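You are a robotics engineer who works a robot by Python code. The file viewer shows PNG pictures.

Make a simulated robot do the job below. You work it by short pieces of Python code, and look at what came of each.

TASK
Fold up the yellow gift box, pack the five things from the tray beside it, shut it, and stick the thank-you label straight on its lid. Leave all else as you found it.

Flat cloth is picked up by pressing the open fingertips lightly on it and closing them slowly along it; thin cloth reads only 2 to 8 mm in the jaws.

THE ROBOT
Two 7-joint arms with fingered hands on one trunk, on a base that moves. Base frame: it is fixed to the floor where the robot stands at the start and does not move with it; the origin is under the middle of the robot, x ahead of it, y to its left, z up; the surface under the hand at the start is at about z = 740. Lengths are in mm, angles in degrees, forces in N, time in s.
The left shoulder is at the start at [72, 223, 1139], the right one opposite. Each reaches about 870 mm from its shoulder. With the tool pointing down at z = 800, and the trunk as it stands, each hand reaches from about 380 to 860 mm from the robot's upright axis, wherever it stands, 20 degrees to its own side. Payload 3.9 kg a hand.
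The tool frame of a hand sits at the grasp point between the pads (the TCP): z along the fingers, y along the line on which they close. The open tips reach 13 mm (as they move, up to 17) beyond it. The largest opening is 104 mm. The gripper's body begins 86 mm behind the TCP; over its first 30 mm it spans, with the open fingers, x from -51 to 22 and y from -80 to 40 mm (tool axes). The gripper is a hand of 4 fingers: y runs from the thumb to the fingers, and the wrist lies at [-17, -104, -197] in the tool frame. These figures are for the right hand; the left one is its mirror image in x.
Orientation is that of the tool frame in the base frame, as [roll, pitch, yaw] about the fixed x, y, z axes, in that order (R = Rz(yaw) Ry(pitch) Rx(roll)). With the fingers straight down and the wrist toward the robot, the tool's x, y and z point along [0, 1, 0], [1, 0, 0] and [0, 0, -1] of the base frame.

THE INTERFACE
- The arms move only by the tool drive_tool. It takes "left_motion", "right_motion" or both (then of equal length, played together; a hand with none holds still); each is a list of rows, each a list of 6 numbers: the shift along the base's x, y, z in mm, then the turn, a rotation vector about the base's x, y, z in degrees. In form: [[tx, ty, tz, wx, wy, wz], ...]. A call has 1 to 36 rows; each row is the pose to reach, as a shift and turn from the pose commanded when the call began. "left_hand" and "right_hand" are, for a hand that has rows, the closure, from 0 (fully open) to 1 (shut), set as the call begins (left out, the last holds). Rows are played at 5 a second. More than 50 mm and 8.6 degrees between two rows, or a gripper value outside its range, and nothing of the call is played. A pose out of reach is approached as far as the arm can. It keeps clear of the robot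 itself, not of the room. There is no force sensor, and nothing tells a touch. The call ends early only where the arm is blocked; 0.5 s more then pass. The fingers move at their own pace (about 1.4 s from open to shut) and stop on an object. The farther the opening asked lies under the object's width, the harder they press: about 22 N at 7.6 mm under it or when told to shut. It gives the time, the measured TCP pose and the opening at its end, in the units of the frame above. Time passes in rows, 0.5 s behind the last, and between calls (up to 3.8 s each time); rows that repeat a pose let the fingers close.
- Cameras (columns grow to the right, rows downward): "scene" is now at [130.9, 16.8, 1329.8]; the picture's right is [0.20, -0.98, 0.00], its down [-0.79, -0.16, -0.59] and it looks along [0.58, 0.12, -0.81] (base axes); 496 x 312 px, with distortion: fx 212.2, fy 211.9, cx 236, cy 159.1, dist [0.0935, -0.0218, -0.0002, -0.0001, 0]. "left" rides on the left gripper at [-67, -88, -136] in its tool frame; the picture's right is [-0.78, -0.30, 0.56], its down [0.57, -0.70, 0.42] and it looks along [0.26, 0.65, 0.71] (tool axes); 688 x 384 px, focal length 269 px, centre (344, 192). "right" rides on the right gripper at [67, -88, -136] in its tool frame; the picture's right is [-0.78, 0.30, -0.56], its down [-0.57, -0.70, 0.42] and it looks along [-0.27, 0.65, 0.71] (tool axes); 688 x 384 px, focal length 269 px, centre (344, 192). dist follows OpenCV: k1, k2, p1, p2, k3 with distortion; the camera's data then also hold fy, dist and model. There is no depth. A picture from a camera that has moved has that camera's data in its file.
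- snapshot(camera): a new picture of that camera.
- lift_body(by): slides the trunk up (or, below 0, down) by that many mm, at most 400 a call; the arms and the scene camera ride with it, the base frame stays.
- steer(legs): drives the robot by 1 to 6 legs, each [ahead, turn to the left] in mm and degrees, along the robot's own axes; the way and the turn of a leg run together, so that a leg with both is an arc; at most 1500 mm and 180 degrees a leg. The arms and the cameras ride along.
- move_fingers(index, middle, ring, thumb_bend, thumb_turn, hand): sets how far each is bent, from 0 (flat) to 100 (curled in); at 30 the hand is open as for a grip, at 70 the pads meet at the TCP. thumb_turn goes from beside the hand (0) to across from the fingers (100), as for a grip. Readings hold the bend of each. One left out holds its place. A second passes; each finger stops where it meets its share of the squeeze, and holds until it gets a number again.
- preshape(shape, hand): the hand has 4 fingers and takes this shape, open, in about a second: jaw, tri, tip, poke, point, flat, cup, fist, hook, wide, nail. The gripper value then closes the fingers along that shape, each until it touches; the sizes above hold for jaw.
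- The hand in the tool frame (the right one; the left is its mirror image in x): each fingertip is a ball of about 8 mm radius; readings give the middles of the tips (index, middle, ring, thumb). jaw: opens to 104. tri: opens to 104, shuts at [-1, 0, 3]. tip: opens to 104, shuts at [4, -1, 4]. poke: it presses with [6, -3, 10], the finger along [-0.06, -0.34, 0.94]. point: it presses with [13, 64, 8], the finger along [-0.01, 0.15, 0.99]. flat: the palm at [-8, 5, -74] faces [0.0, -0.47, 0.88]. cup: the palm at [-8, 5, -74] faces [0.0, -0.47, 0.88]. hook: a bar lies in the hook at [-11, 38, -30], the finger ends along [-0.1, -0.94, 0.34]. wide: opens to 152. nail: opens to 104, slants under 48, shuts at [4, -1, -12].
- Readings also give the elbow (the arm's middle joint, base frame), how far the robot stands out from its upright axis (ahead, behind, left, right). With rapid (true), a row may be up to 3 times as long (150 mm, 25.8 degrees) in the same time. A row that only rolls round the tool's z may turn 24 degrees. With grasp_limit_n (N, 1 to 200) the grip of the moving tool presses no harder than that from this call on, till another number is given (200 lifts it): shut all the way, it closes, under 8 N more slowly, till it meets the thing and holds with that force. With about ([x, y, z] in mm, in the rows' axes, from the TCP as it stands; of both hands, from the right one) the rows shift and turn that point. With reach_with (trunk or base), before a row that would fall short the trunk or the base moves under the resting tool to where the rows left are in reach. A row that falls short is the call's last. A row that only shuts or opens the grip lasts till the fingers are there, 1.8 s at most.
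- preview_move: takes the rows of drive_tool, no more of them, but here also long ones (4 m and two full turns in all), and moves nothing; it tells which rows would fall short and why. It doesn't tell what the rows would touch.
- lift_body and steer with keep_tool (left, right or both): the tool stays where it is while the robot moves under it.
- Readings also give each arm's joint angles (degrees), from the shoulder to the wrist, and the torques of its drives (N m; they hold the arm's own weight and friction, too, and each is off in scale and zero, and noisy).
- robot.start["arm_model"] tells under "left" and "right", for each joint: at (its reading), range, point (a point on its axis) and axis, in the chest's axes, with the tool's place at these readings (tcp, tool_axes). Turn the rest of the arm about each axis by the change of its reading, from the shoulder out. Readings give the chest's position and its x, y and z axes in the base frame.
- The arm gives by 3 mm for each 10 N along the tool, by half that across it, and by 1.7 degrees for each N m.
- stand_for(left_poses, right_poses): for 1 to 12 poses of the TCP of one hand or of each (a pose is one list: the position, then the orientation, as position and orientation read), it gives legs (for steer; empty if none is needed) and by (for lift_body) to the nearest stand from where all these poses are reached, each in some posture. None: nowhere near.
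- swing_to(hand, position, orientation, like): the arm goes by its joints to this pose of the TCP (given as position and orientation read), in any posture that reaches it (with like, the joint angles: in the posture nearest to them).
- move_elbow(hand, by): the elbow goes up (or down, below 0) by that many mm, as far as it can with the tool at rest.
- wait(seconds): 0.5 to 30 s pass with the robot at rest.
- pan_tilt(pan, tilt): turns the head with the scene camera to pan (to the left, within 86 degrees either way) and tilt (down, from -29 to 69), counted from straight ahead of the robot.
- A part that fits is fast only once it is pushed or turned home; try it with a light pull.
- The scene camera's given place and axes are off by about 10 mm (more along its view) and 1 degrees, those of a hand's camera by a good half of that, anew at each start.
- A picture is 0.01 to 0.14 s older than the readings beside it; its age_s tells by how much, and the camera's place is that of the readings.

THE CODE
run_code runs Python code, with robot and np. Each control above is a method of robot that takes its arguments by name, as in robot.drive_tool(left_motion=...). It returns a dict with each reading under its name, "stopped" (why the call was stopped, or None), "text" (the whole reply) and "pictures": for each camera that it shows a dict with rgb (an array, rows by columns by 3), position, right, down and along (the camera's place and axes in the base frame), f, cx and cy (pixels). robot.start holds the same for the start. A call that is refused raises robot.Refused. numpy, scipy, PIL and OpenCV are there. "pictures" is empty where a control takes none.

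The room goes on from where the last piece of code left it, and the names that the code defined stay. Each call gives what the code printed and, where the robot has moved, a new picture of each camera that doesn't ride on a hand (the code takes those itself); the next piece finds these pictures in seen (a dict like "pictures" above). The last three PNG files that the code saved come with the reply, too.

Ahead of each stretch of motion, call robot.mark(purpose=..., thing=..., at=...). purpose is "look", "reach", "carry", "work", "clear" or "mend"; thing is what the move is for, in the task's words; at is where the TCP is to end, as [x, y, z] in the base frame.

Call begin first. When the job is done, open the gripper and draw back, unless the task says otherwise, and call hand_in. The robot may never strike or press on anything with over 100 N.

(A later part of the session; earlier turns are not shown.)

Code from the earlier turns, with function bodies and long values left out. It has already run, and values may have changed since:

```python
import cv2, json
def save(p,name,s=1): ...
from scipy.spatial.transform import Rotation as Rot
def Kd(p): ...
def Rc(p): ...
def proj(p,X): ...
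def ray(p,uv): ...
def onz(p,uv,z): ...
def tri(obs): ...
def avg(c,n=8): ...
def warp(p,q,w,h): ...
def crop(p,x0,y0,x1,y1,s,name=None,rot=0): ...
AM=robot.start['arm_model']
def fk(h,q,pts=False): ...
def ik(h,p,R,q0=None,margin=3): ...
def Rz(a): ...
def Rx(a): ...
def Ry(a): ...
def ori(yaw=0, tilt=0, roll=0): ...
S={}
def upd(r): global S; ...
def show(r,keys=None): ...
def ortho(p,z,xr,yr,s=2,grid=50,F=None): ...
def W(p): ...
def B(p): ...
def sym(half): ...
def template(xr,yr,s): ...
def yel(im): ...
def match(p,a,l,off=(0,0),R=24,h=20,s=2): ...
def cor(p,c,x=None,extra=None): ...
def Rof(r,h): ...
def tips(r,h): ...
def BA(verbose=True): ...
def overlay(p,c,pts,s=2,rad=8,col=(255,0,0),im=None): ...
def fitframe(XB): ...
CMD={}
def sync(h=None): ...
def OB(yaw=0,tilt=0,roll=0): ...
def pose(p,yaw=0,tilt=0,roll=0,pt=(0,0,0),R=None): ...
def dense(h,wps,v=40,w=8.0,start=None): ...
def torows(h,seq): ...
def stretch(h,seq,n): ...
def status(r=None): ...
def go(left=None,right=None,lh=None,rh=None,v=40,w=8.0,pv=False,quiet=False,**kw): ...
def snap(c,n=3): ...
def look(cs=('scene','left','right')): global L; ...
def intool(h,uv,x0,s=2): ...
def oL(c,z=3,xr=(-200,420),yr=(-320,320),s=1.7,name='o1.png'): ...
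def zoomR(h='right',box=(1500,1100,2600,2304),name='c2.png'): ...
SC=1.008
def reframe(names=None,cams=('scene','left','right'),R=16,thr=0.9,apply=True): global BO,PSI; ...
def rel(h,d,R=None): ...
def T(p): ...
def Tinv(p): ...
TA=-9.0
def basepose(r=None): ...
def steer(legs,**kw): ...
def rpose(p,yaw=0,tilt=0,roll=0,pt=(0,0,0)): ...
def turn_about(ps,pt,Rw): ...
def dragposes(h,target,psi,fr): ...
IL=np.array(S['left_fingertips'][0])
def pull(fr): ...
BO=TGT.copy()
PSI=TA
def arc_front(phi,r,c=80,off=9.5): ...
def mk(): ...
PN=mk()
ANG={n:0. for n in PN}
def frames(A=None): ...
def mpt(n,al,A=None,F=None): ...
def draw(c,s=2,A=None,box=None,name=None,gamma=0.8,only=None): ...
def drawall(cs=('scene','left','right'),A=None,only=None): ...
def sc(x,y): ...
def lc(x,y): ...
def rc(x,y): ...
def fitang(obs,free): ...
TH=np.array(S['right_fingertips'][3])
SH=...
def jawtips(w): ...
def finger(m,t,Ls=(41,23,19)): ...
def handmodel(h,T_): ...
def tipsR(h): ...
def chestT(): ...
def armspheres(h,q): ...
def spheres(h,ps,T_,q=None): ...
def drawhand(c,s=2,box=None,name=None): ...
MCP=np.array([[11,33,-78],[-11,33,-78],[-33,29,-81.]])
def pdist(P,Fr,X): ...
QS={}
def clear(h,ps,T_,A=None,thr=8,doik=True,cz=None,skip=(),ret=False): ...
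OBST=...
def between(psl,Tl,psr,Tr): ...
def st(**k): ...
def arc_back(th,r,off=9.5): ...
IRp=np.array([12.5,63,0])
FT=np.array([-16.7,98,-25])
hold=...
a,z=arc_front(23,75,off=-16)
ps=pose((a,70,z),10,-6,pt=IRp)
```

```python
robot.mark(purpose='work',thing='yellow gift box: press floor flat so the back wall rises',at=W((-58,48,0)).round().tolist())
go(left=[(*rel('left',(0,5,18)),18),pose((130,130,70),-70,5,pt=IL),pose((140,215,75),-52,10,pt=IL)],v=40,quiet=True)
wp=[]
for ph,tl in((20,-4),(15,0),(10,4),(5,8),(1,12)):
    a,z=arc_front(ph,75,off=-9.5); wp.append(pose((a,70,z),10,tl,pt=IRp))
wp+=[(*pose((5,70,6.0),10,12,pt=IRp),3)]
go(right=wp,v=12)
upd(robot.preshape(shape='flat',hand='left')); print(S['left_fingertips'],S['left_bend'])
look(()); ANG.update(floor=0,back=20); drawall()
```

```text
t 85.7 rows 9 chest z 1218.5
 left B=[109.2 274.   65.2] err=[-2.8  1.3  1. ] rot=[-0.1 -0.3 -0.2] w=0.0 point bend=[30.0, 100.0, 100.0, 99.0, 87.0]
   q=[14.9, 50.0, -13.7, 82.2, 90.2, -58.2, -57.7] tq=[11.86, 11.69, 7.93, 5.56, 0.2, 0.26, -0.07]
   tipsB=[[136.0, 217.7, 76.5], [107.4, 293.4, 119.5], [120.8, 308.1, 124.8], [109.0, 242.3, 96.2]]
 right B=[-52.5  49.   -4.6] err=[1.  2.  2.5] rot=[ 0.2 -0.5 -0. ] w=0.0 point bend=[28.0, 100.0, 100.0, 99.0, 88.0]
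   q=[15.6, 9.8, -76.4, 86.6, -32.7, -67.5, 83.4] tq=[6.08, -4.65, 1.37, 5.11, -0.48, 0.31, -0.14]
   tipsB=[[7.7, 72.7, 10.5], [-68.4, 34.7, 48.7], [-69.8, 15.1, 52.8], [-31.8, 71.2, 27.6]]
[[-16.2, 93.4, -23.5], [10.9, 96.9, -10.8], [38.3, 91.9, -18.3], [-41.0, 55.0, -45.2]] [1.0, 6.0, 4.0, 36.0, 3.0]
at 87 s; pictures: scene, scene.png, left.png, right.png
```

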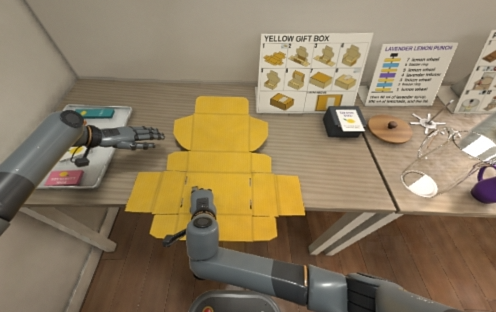

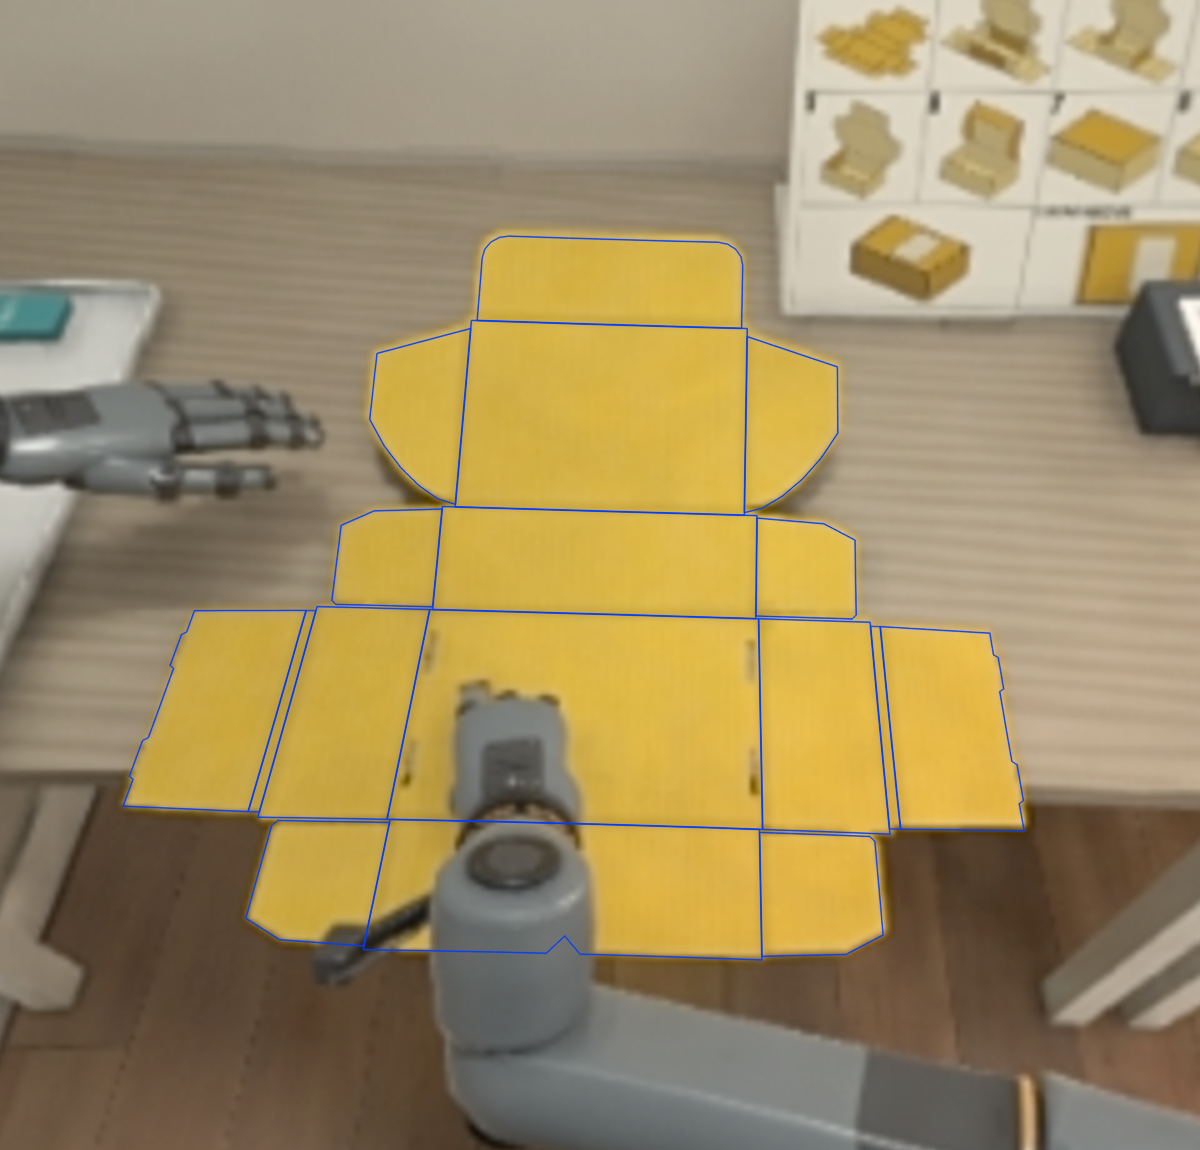

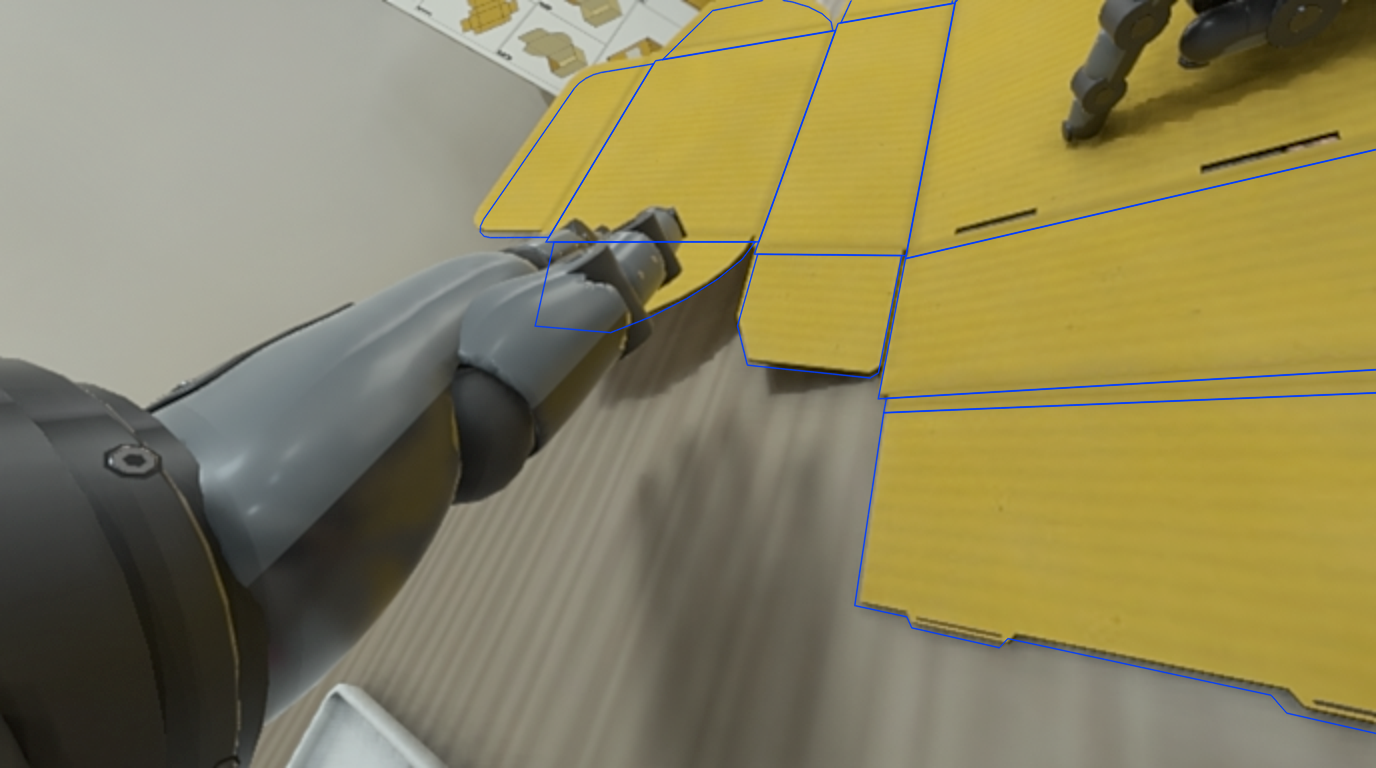

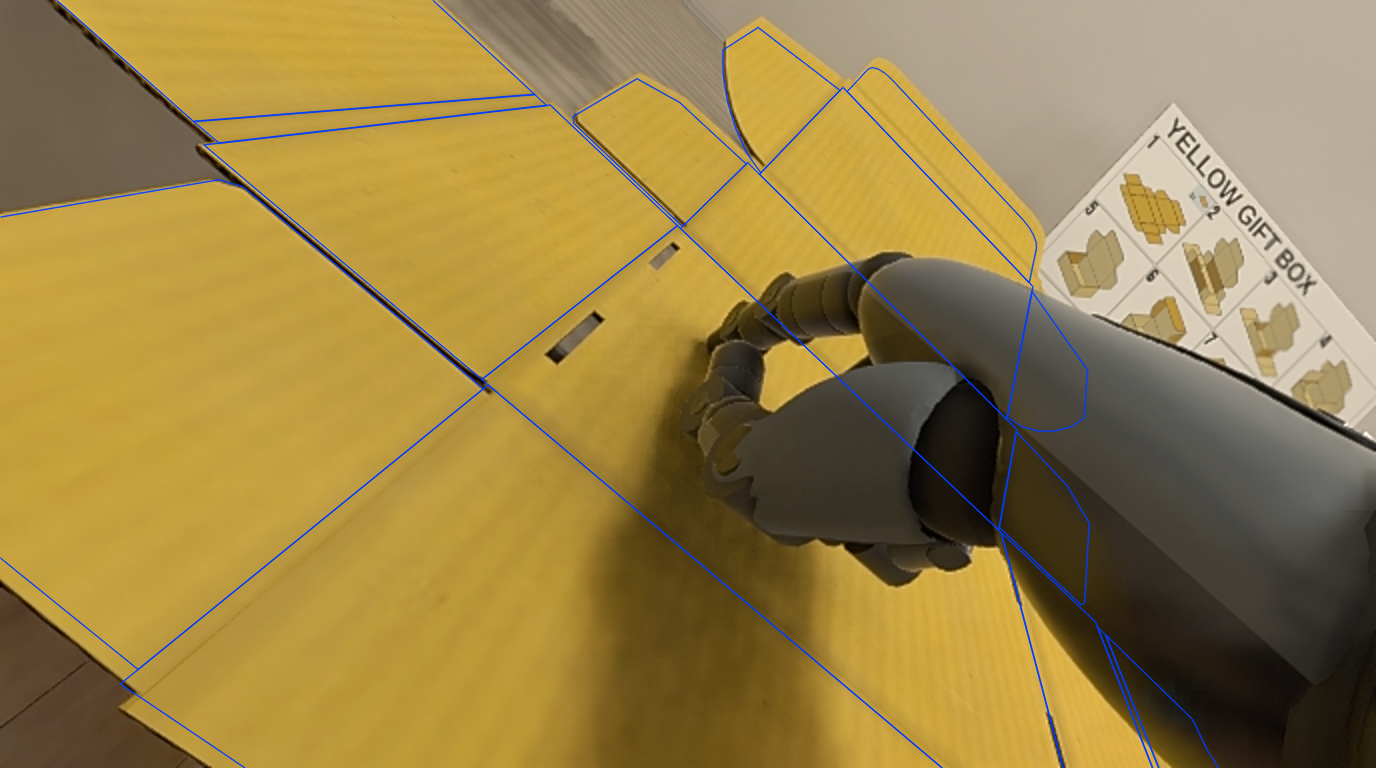

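```python
ANG['back']=21.5
SH['flat']=[[16.5,97,-24],[-10.5,105,-21],[-39,96,-23],[43,56,-46]]
FT=np.array([-16.5,97,-24])
def mind(h,ps,T_,A,names,signed=-1):
    A_,tg=handmodel(h,T_); X=np.c_[B(A_[:,:3]@ps[1].T+ps[0]),A_[:,3]]; F=frames(A); best=(1e9,'','')
    for n in names:
        d,sd,Y=pdist(PN[n],F[n],X)
        inside=np.abs(d+1.5+X[:,3]-np.abs(sd))<1e-6
        d=np.where(inside&(sd*signed<0),-np.abs(sd)-1.5-X[:,3],d); i=np.argmin(d)
        if d[i]<best[0]: best=(d[i],n,tg[i],(Y[i,:2]/SC).round().tolist())
    return best
def touch_angle(ps,T_,lo=0,hi=150):
    ths=np.arange(hi,lo,-1.0)
    for th in ths:
        b=mind('left',ps,T_,st(back=th),['back','lid','dustL','ebL'])
        if b[0]<0: return th,b[1:]
    return None
QS.clear()
for p,yaw,tl,rl in(((175,205,30),-50,12,0),((205,165,14),-48,16,0),((235,125,13),-46,17,0),((250,95,14),-45,18,0),((240,90,50),-48,24,0),((215,85,95),-55,30,0),((180,80,130),-65,32,0),((135,70,150),-78,30,0),((100,60,140),-88,25,0),((70,60,125),-92,20,0),((40,60,110),-92,20,0)):
    ps=pose(p,yaw,tl,rl,pt=FT); t=touch_angle(ps,SH['flat'],0,140)
    print(p,t,clear('left',ps,SH['flat'],st(back=max(21.5,t[0] if t else 0)),cz=1080,thr=6))
print(clear('right',CMD['right'],SH['point'],cz=1080))
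```

```text
(175, 205, 30) None ik0 el84 w-61 
(205, 165, 14) (np.float64(19.0), ('ebL', 'thumbT', [157.0, 180.0])) ik0 el81 w-54 ebL-thumbT:1 ebL-thumbP:4 TABLE thumbB:-0
(235, 125, 13) (np.float64(24.0), ('dustL', 'indexP', [205.0, 166.0])) ik0 el80 w-50 dustL-indexP:-1 TABLE thumbB:-3
(250, 95, 14) (np.float64(115.0), ('ebL', 'cam', [148.0, 211.0])) ik0 el79 w-47 ebL-cam:-0 TABLE thumbB:-4
(240, 90, 50) (np.float64(42.0), ('dustL', 'palm', [202.0, 172.0])) ik0 el81 w-49 dustL-palm:-1
(215, 85, 95) (np.float64(58.0), ('dustL', 'palm', [214.0, 176.0])) ik0 el83 w-56 dustL-palm:-1
(180, 80, 130) (np.float64(70.0), ('dustL', 'palm', [231.0, 178.0])) ik0 el82 w-67 lid-thumbT:1 dustL-palm:-1 dustL-thumbT:1
(135, 70, 150) (np.float64(86.0), ('dustL', 'thumbT', [226.0, 109.0])) ik0 el80 w-79 lid-thumbT:-0 dustL-thumbT:-0 dustL-thumbP:3
(100, 60, 140) (np.float64(96.0), ('lid', 'thumbT', [219.0, 105.0])) ik0 el80 w-87 lid-thumbT:-2 dustL-thumbT:-1 dustL-thumbP:1
(70, 60, 125) (np.float64(108.0), ('lid', 'thumbT', [212.0, 106.0])) ik0 el85 w-89 lid-thumbT:-2 dustL-thumbT:-2 dustL-thumbP:1
(40, 60, 110) (np.float64(123.0), ('dustL', 'thumbP', [197.0, 124.0])) ik0 el93 w-87 lid-thumbT:-1 dustL-thumbP:-1 dustL-thumbT:-1
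ik0 el108 w-85 floor+indexT:-5 TABLE indexT:-2
at 87 s; pictures: none, as the robot has not moved
```

```python
path=[((180,200,38),-50,11),((208,162,17),-47,12),((236,125,16),-46,13),((248,100,22),-45,16),((243,92,50),-47,23),((232,88,76),-50,27),((216,84,100),-55,30),((198,81,120),-61,32),((178,78,137),-67,32),((156,73,148),-74,31),((134,68,152),-81,29),((112,62,150),-87,26),((92,57,142),-92,23),((72,55,130),-94,21),((54,54,117),-94,20),((40,54,107),-94,20),((30,54,99),-94,20)]
wpl=[pose(p,yw,tl,0,pt=FT) for p,yw,tl in path]
for cz in(1217,1150):
    QS.clear(); print(cz,[clear('left',ps,SH['flat'],cz=cz,thr=-50).split()[0:2] for ps in wpl])
go(left=wpl,pv=True)
```

```text
1217 [['ik0', 'el62'], ['ik0', 'el57'], ['ik0', 'el52'], ['ik0', 'el51'], ['ik0', 'el53'], ['ik0', 'el56'], ['ik0', 'el56'], ['ik0', 'el55'], ['ik0', 'el56'], ['ik0', 'el56'], ['ik0', 'el55'], ['ik0', 'el57'], ['ik0', 'el59'], ['ik0', 'el64'], ['ik0', 'el70'], ['ik0', 'el72'], ['ik0', 'el74']]
1150 [['ik0', 'el76'], ['ik0', 'el73'], ['ik0', 'el69'], ['ik0', 'el69'], ['ik0', 'el70'], ['ik0', 'el72'], ['ik0', 'el72'], ['ik0', 'el71'], ['ik0', 'el71'], ['ik0', 'el70'], ['ik0', 'el69'], ['ik0', 'el70'], ['ik0', 'el71'], ['ik0', 'el75'], ['ik0', 'el80'], ['ik0', 'el83'], ['ik0', 'el85']]
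20 rows: every row is in reach
left fingertips at the last pose, as now bent (base frame): [[430.0, 392.0, 838.0], [454.0, 378.0, 827.0], [483.0, 380.0, 831.0], [416.0, 441.0, 845.0]]
at 87 s; pictures: scene
```

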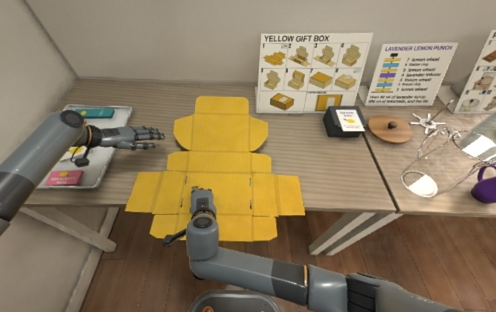

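```python
sync('left')
robot.mark(purpose='work',thing='yellow gift box: fold the back wall up',at=wpl[-1][0].round().tolist())
go(left=wpl[:8],right=[rel('right',(0,0,-1.5))],v=28)
print(S['left_fingertips'])
look(()); ANG.update(back=60); drawall()
```

```text
t 89.7 rows 13 chest z 1217.3
 left B=[181.3 148.9  46.7] err=[ 2.6 -0.9 -1.5] rot=[ 0.3 -0.2 -0. ] w=0.2 flat bend=[0.0, 0.0, 0.0, 70.0, 0.0]
   q=[30.1, 30.4, -10.1, 54.5, 103.3, -62.8, -86.6] tq=[16.78, 8.43, 5.14, 7.41, 1.26, -0.42, 0.07]
   tipsB=[[200.1, 82.2, 116.9], [229.0, 84.3, 118.1], [248.8, 107.0, 118.2], [157.1, 108.9, 115.5]]
 right B=[-52.2  50.   -5.1] err=[1.4 3.  3.5] rot=[ 0.5 -0.8 -0.1] w=96.0 point bend=[30.0, 100.0, 100.0, 99.0, 88.0]
   q=[15.6, 9.8, -76.4, 86.7, -33.3, -67.4, 83.7] tq=[5.14, -4.18, 0.52, 4.03, 0.57, 0.13, -0.31]
   tipsB=[[5.6, 72.8, 8.7], [-68.4, 35.5, 48.1], [-69.8, 15.8, 52.0], [-31.7, 72.0, 27.4]]
[[-15.5, 94.4, -24.2], [10.8, 105.2, -18.7], [39.1, 96.5, -24.0], [-40.2, 56.2, -46.4]]
at 90 s; pictures: scene, scene.png, left.png, right.png
```

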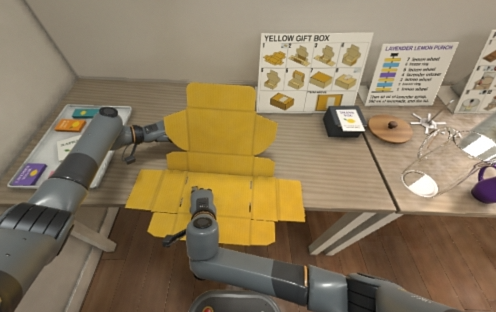

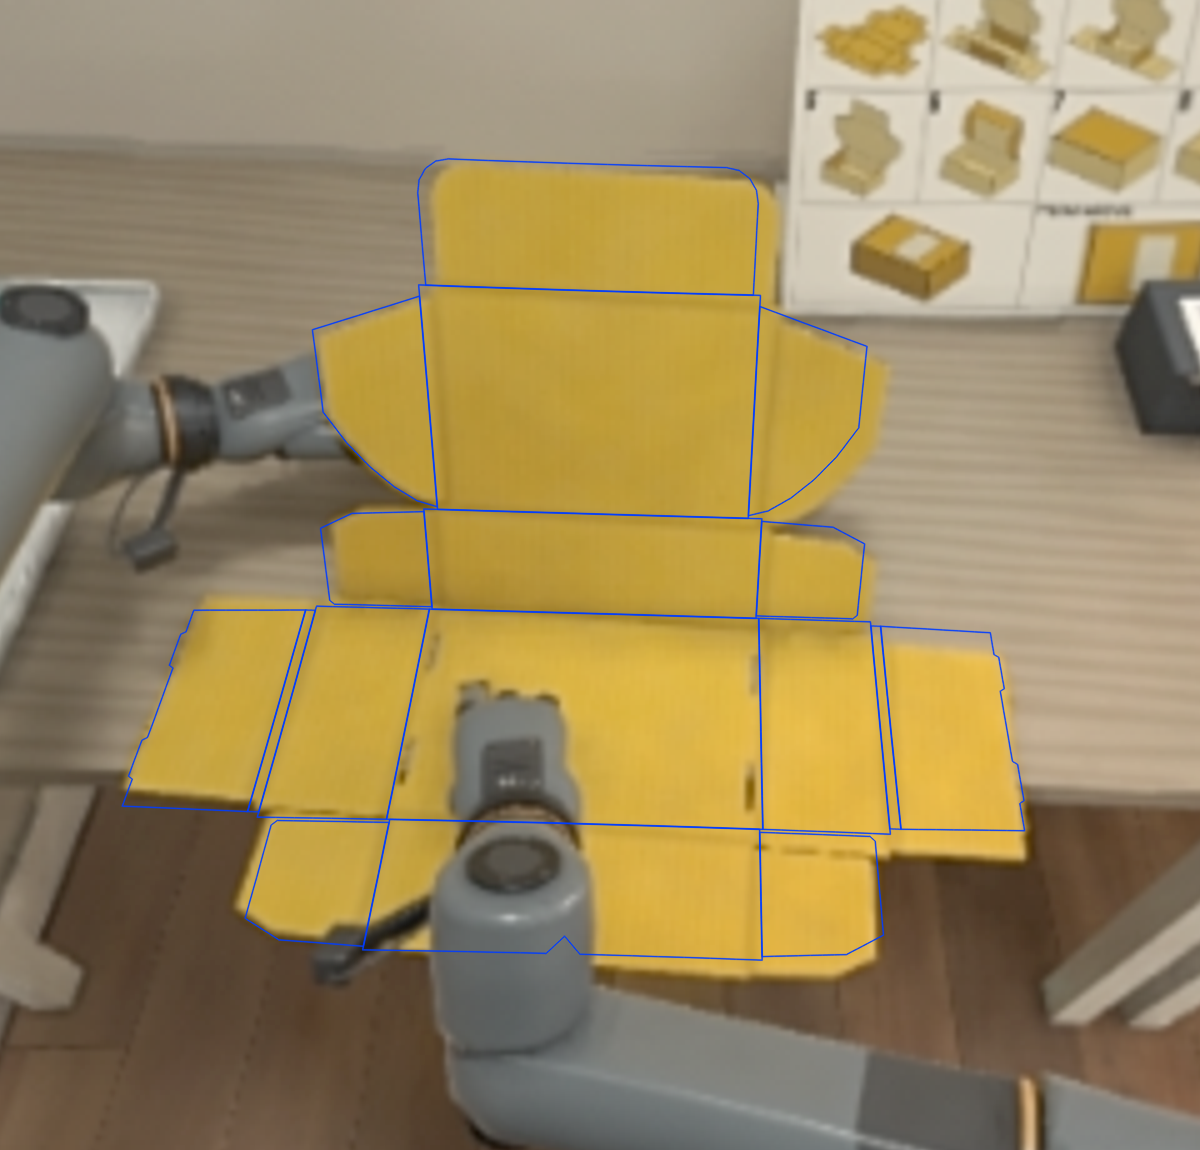

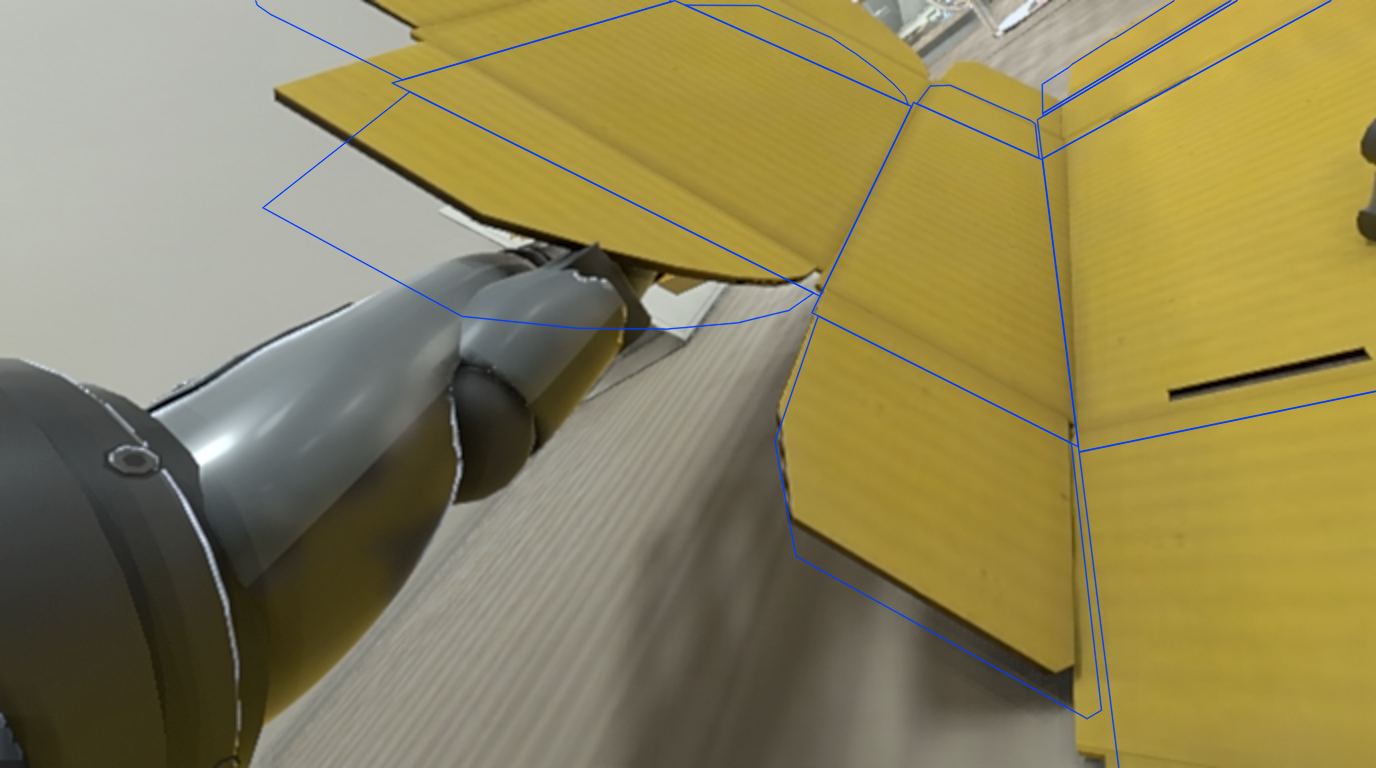

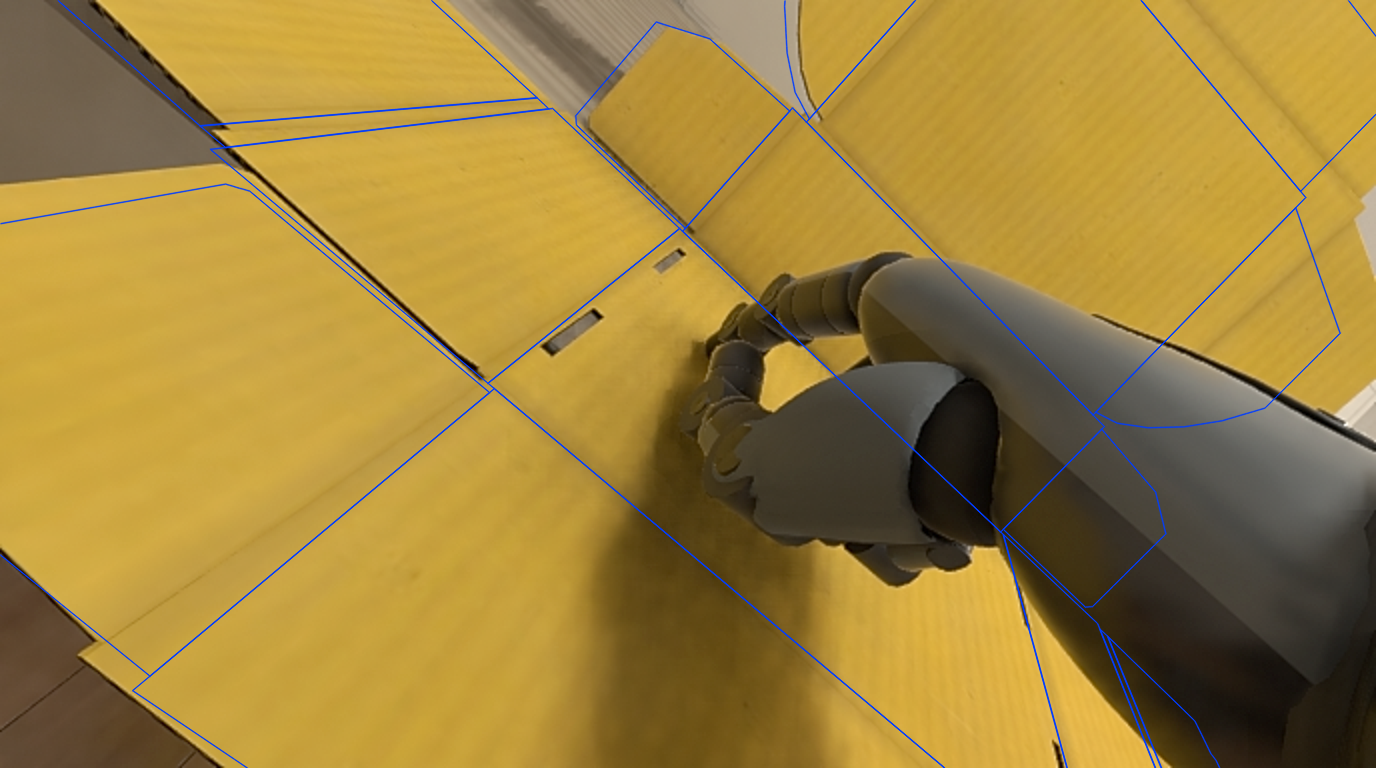

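```python
def absorb():
    global BO,PSI
    BO=W((ANG['da'],ANG['dl'],0)); PSI+=ANG['dpsi']; ANG.update(da=0.,dl=0.,dpsi=0.); print('box T',T(BO).round(1),round(PSI-TA,1))
fitang([(sc(1026,860),'roR',(-73,-286)),(sc(236,907),'efL',(-141,191)),(sc(206,597),'roL',(73,286)),(sc(888,369),'dustR',(281,-179)),(sc(775,305),'lid',(312,-108.5)),(sc(436,283),'lid',(312,108.5)),(rc(82,655),'front',(-158,118)),(rc(482,378),'floor',(-80,119)),(rc(692,231),'floor',(80,119)),(lc(1071,424),'floor',(80,119)),(lc(817,272),'back',(158,108.5)),(lc(276,95),'dustL',(281,179))],['da','dl','dpsi','back','lid','dustL'])
absorb()
wpl=[pose(p,yw,tl,0,pt=FT) for p,yw,tl in path]
go(left=wpl[8:],v=26)
print(S['left_fingertips'])
look(()); ANG.update(back=122,lid=10,dustL=0); drawall()
```

```text
{'da': -6.4, 'dl': -1.2, 'dpsi': -3.1, 'back': 61.1, 'lid': 3.1, 'dustL': 11.9} res px [-0.2  0.9  0.   0.7 -0.2  0.4 -0.2  0.1  0.8  1.8 -0.9  1.5  1.6 -0.7
 -1.3  0.4 -1.1  3.   0.6  5.8  6.2  3.1  1.8 -0.1]
box T [326.7 395.6 739. ] -3.7
t 92.2 rows 10 chest z 1216.5
 left B=[ 53.7 135.2  42.1] err=[ 1.5 -0.4 -1.2] rot=[0.5 0.1 0.2] w=0.2 flat bend=[0.0, 0.0, 0.0, 33.0, 0.0]
   q=[25.9, 37.2, -20.8, 71.3, 99.8, -85.3, -90.1] tq=[13.95, 8.37, 5.98, 5.48, 0.67, -0.47, -0.17]
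   tipsB=[[33.0, 55.5, 96.5], [58.4, 41.8, 94.8], [87.3, 49.9, 96.9], [7.1, 102.3, 104.9]]
 right B=[-48.5  47.7  -6.5] err=[1.2 2.2 2.1] rot=[ 0.5 -0.8  0.1] w=0.0 point bend=[29.0, 100.0, 100.0, 99.0, 88.0]
   q=[15.6, 9.9, -76.4, 86.7, -33.2, -67.4, 83.6] tq=[4.93, -4.25, 1.07, 3.85, 0.21, 0.09, -0.24]
   tipsB=[[7.7, 74.3, 7.7], [-63.9, 32.3, 46.7], [-64.2, 12.6, 50.6], [-29.3, 70.9, 26.0]]
[[-15.5, 94.4, -24.2], [10.8, 105.2, -18.7], [39.1, 96.5, -24.0], [-44.5, 54.8, -47.1]]
at 92 s; pictures: scene, scene.png, left.png, right.png
```

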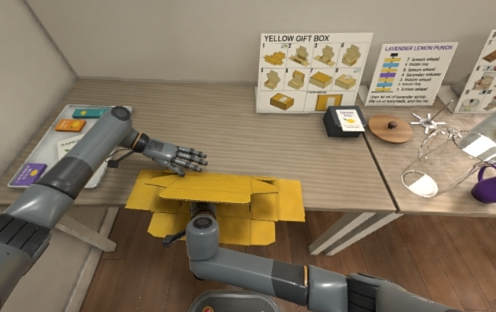

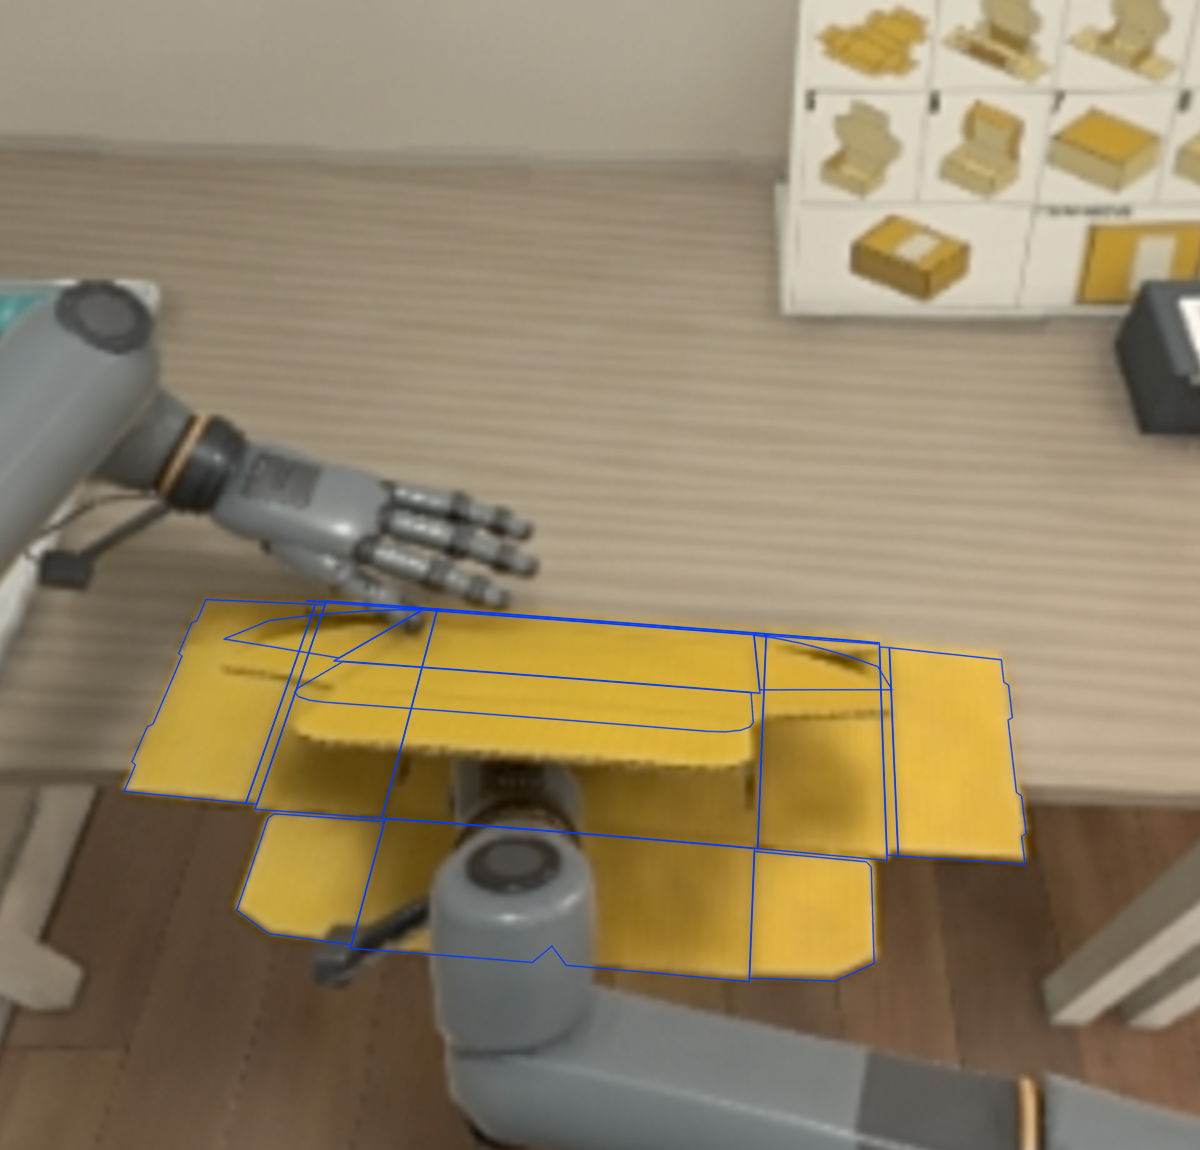

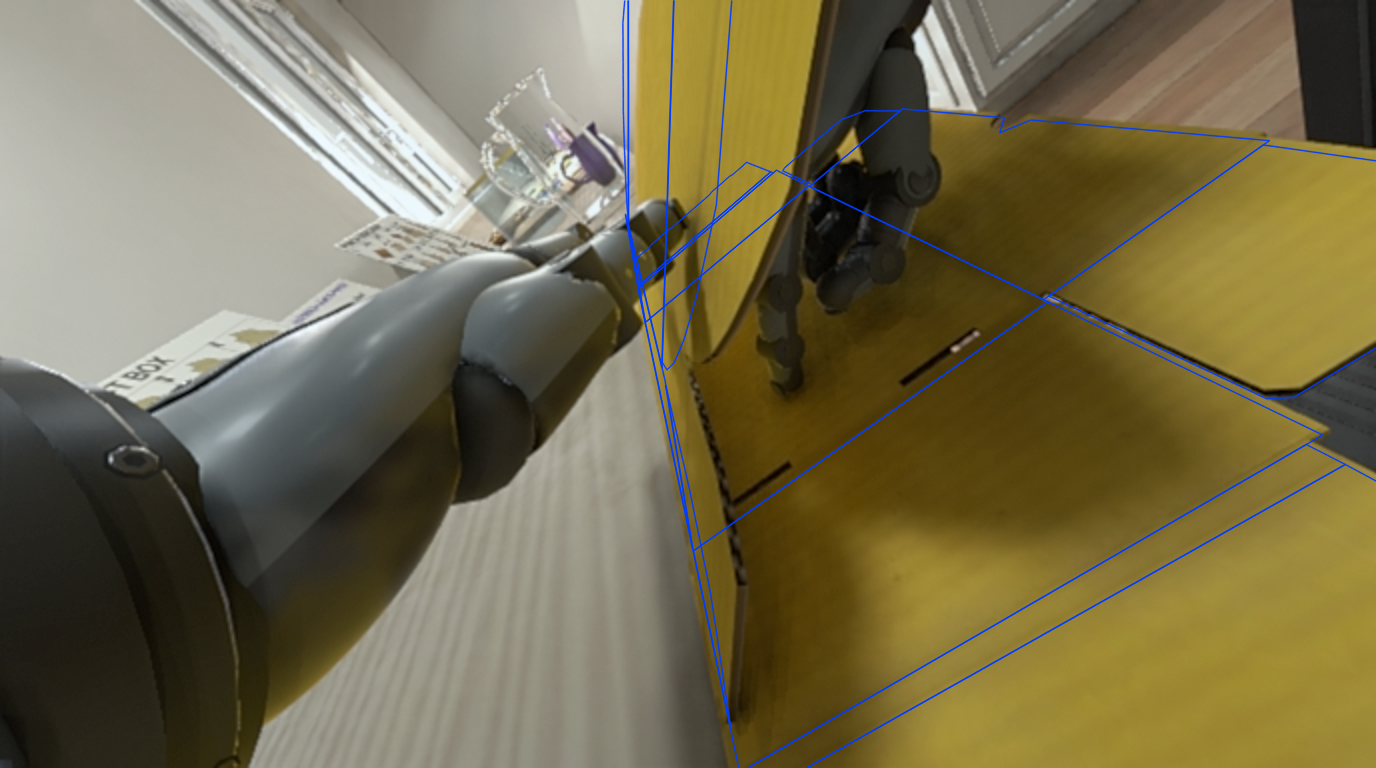

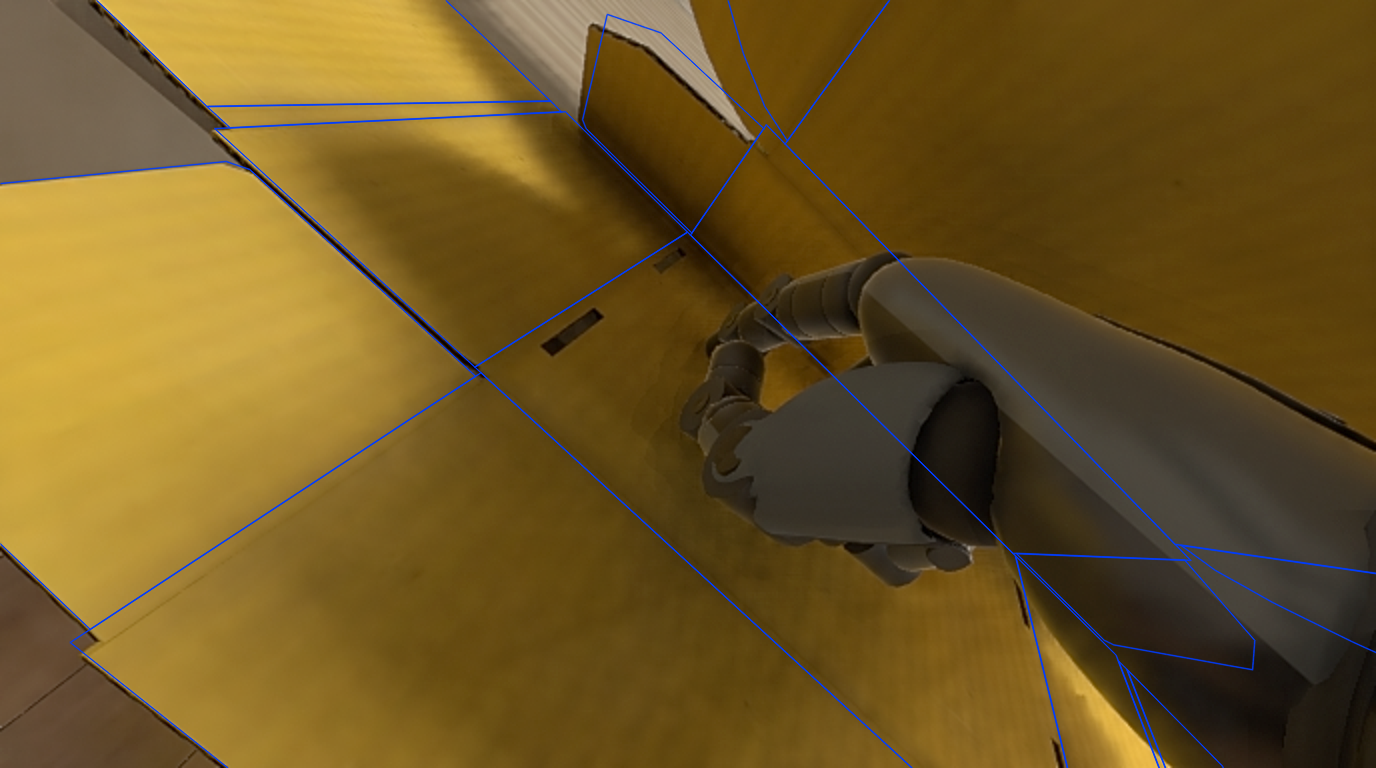

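```python
fitang([(rc(593,26),'ebL',(141,191)),(rc(752,141),'back',(158,118)),(lc(742,583),'ebL',(141,191)),(sc(890,712),'dustR',(281,-179)),(sc(310,738),'tuck',(381,98)),(sc(742,762),'tuck',(381,-98))],['back','lid'])
robot.mark(purpose='clear',thing='yellow gift box: let the back wall stand',at=W((150,230,80)).round().tolist())
go(left=[pose(p,yw,tl,0,pt=FT) for p,yw,tl in(((50,58,112),-94,20),((80,66,128),-93,20),((112,85,135),-89,20),((138,115,135),-85,20),((150,150,130),-82,18))],v=36)
look(()); ANG.update(back=88,lid=0); drawall()
```

```text
{'back': 129.2, 'lid': 4.4} res px [-0.2 -1.3 -1.1 -1.   0.4  2.1 -0.1  0.5 -2.8 -1.2 -1.   0.8]
t 93.9 rows 7 chest z 1219.4
 left B=[147.8 206.3  78.8] err=[ -6.7 -30.    1.6] rot=[-1.   0.1 -1.9] w=0.2 flat bend=[0.0, 0.0, 0.0, 71.0, 0.0]
   q=[52.3, 30.5, -13.0, 25.8, 91.3, -91.0, -102.3] tq=[17.78, 9.8, 3.06, 6.37, 0.55, -0.41, -0.08]
   tipsB=[[141.2, 123.8, 132.5], [168.6, 114.7, 130.7], [195.7, 127.6, 132.8], [107.7, 165.4, 141.3]]
 right B=[-48.4  47.7  -6.5] err=[1.3 2.2 2.1] rot=[ 0.4 -0.8  0.1] w=95.6 point bend=[30.0, 100.0, 100.0, 99.0, 88.0]
   q=[15.6, 9.8, -76.5, 86.3, -33.3, -67.2, 83.8] tq=[5.05, -4.37, 0.79, 4.26, 0.38, 0.02, -0.27]
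   tipsB=[[7.8, 74.3, 7.7], [-63.8, 32.4, 46.7], [-64.1, 12.7, 50.6], [-29.3, 71.0, 25.9]]
at 94 s; pictures: scene, scene.png, left.png, right.png
```

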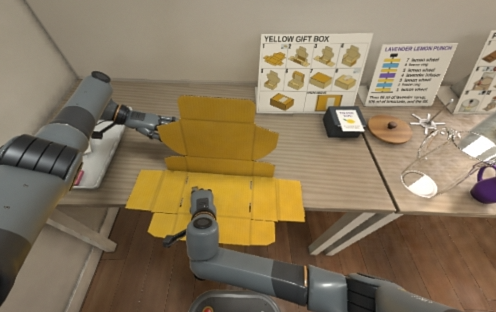

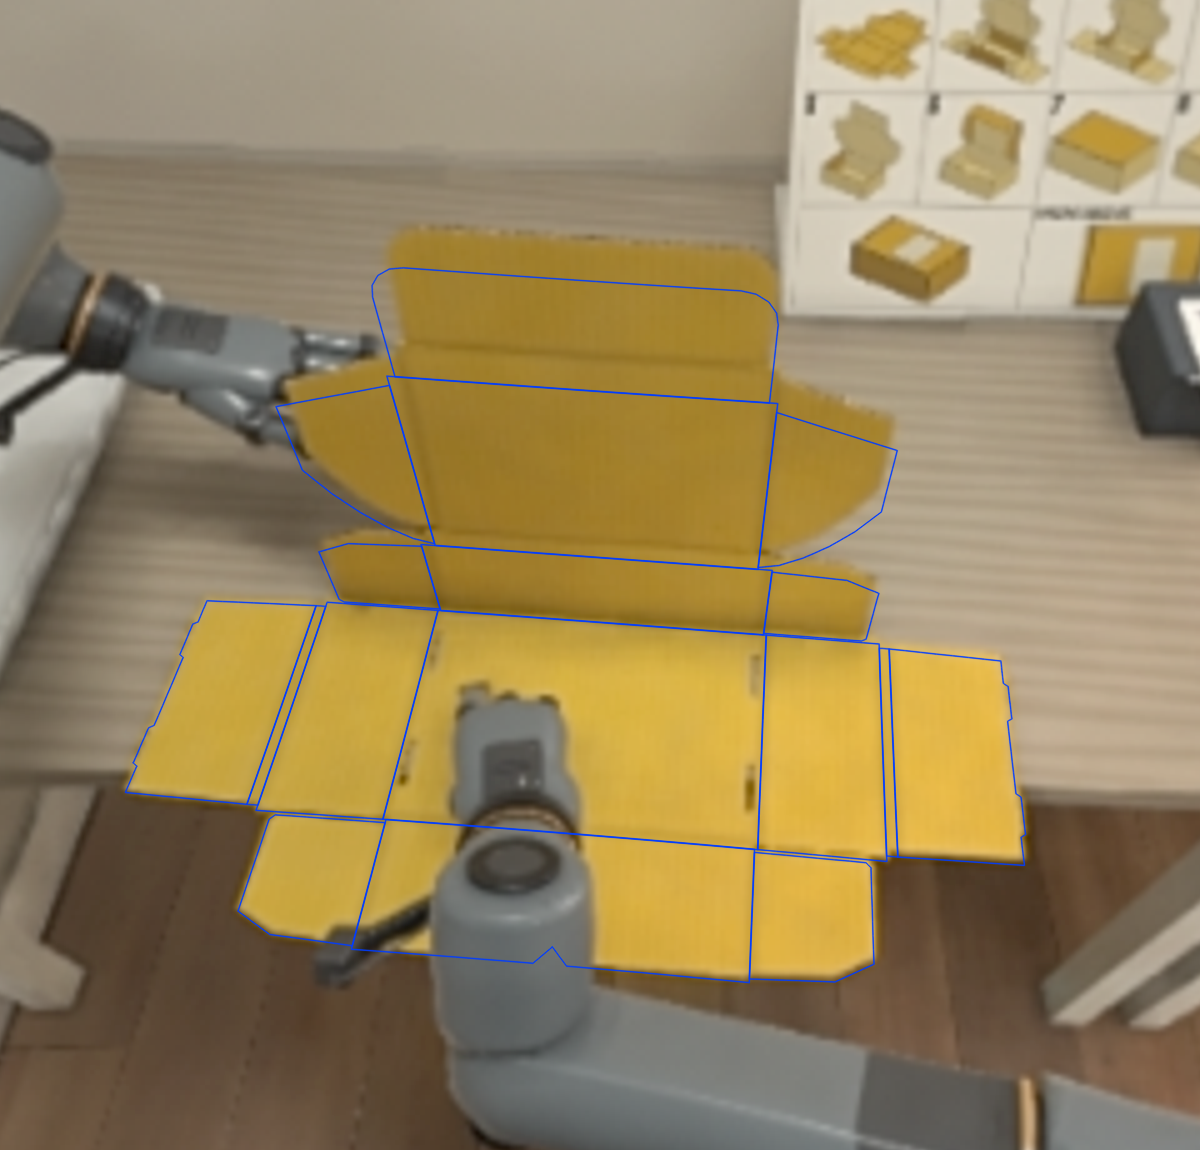

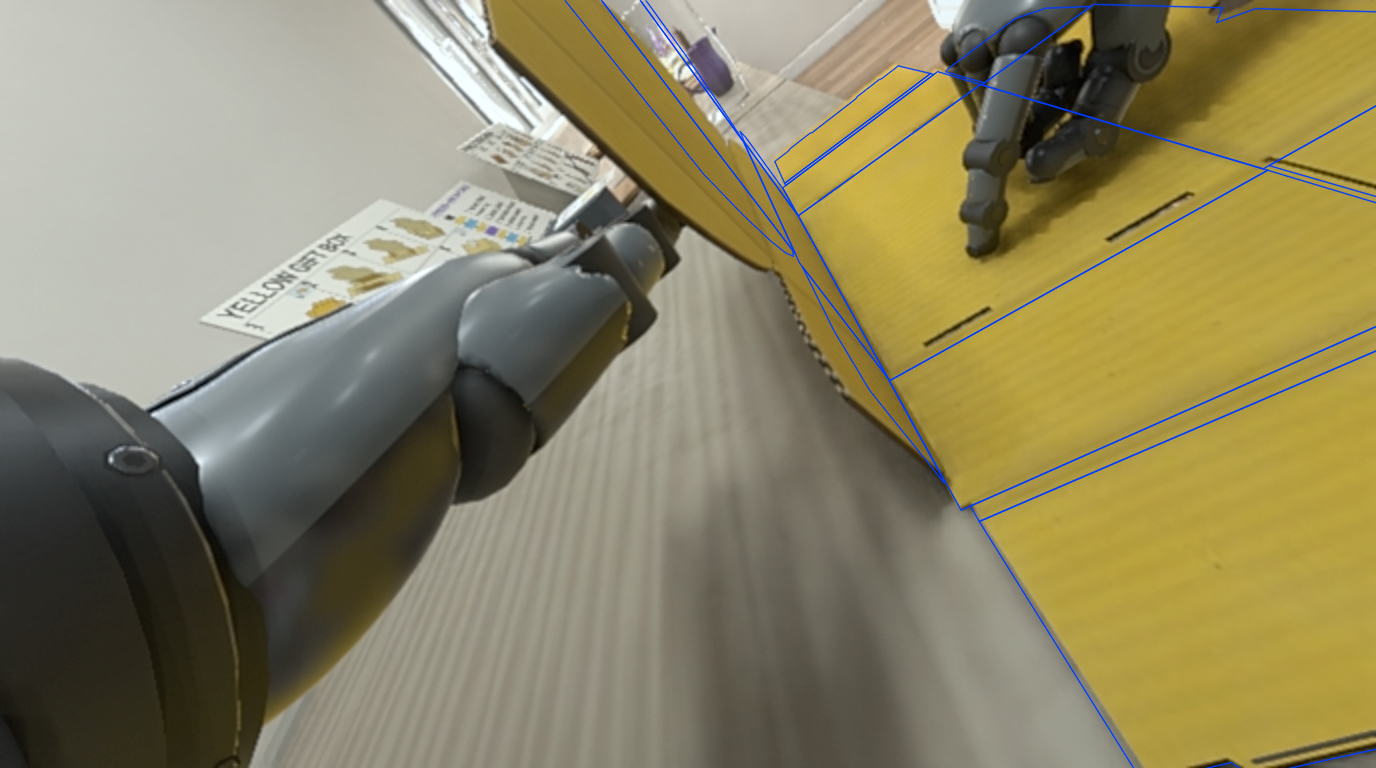

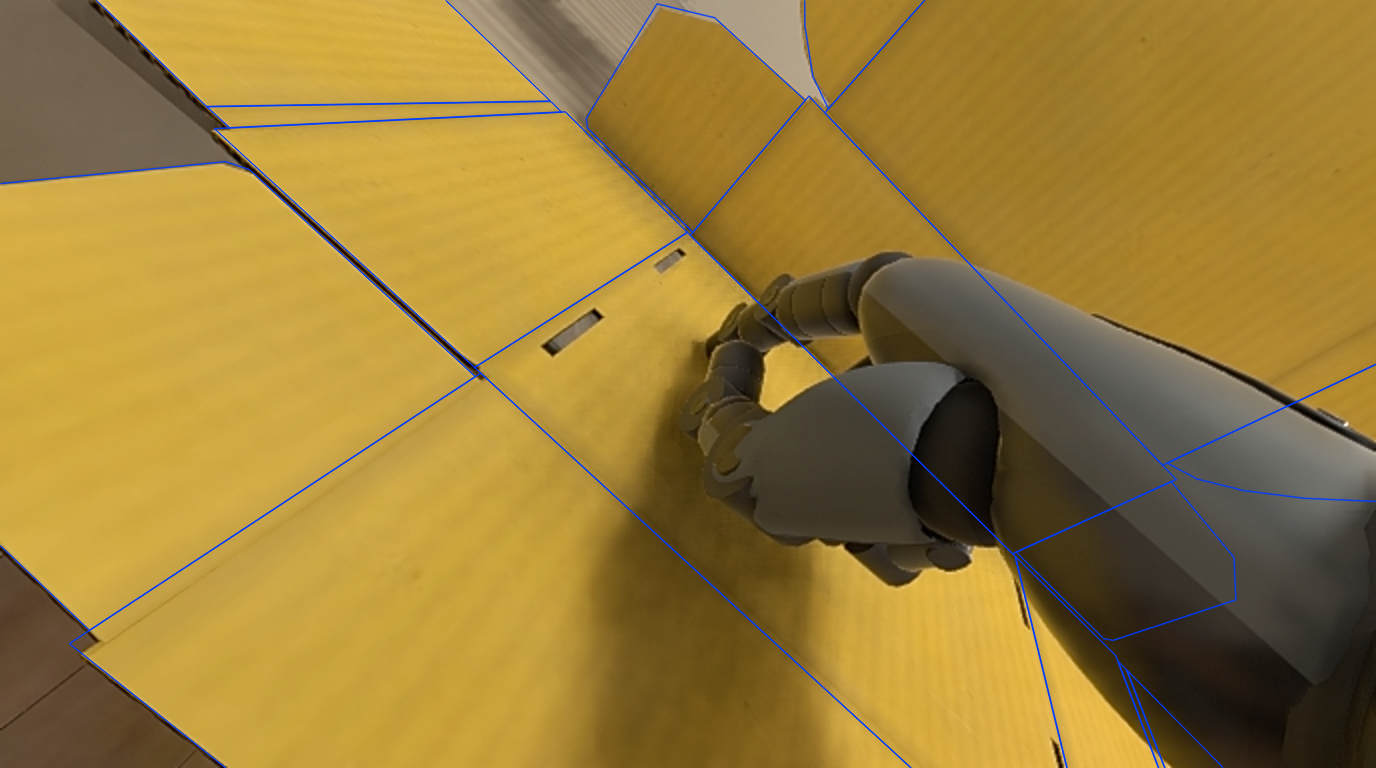

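```python
sync('left')
ANG.update(back=78)
wp=[pose((140,185,135),-70,16,pt=FT),pose((105,225,135),-62,12,pt=FT),pose((40,225,135),-65,8,pt=FT)]
QS.clear()
for ps in wp: print(clear('left',ps,SH['flat'],thr=15))
go(left=wp,v=36)
upd(robot.preshape(shape='point',hand='left'))
look(()); drawall()
```

```text
ik0 el56 w-84 
ik0 el75 w-80 
ik0 el90 w-82 
t 95.8 rows 6 chest z 1218.5
 left B=[ 18.4 315.9  99. ] err=[ 2.6 -0.1  1.3] rot=[-0.  -0.1  0.1] w=0.2 flat bend=[0.0, 0.0, 0.0, 70.0, 1.0]
   q=[5.7, 50.3, 1.8, 89.6, 92.3, -79.8, -70.1] tq=[10.24, 12.08, 7.58, 5.39, 0.56, 0.05, -0.09]
   tipsB=[[42.5, 227.7, 136.2], [71.2, 228.5, 132.4], [92.8, 249.0, 136.4], [2.5, 254.4, 153.0]]
 right B=[-49.3  47.9  -4.3] err=[0.4 2.4 4.3] rot=[ 0.5 -0.7  0.1] w=95.6 point bend=[30.0, 100.0, 100.0, 99.0, 88.0]
   q=[15.6, 9.8, -76.4, 86.5, -33.1, -67.3, 83.6] tq=[4.25, -3.78, 0.56, 4.2, 0.27, 0.01, -0.23]
   tipsB=[[6.7, 74.4, 8.9], [-64.5, 32.5, 48.9], [-64.8, 12.8, 52.8], [-30.0, 71.1, 28.1]]
at 97 s; pictures: scene, scene.png, left.png, right.png
```

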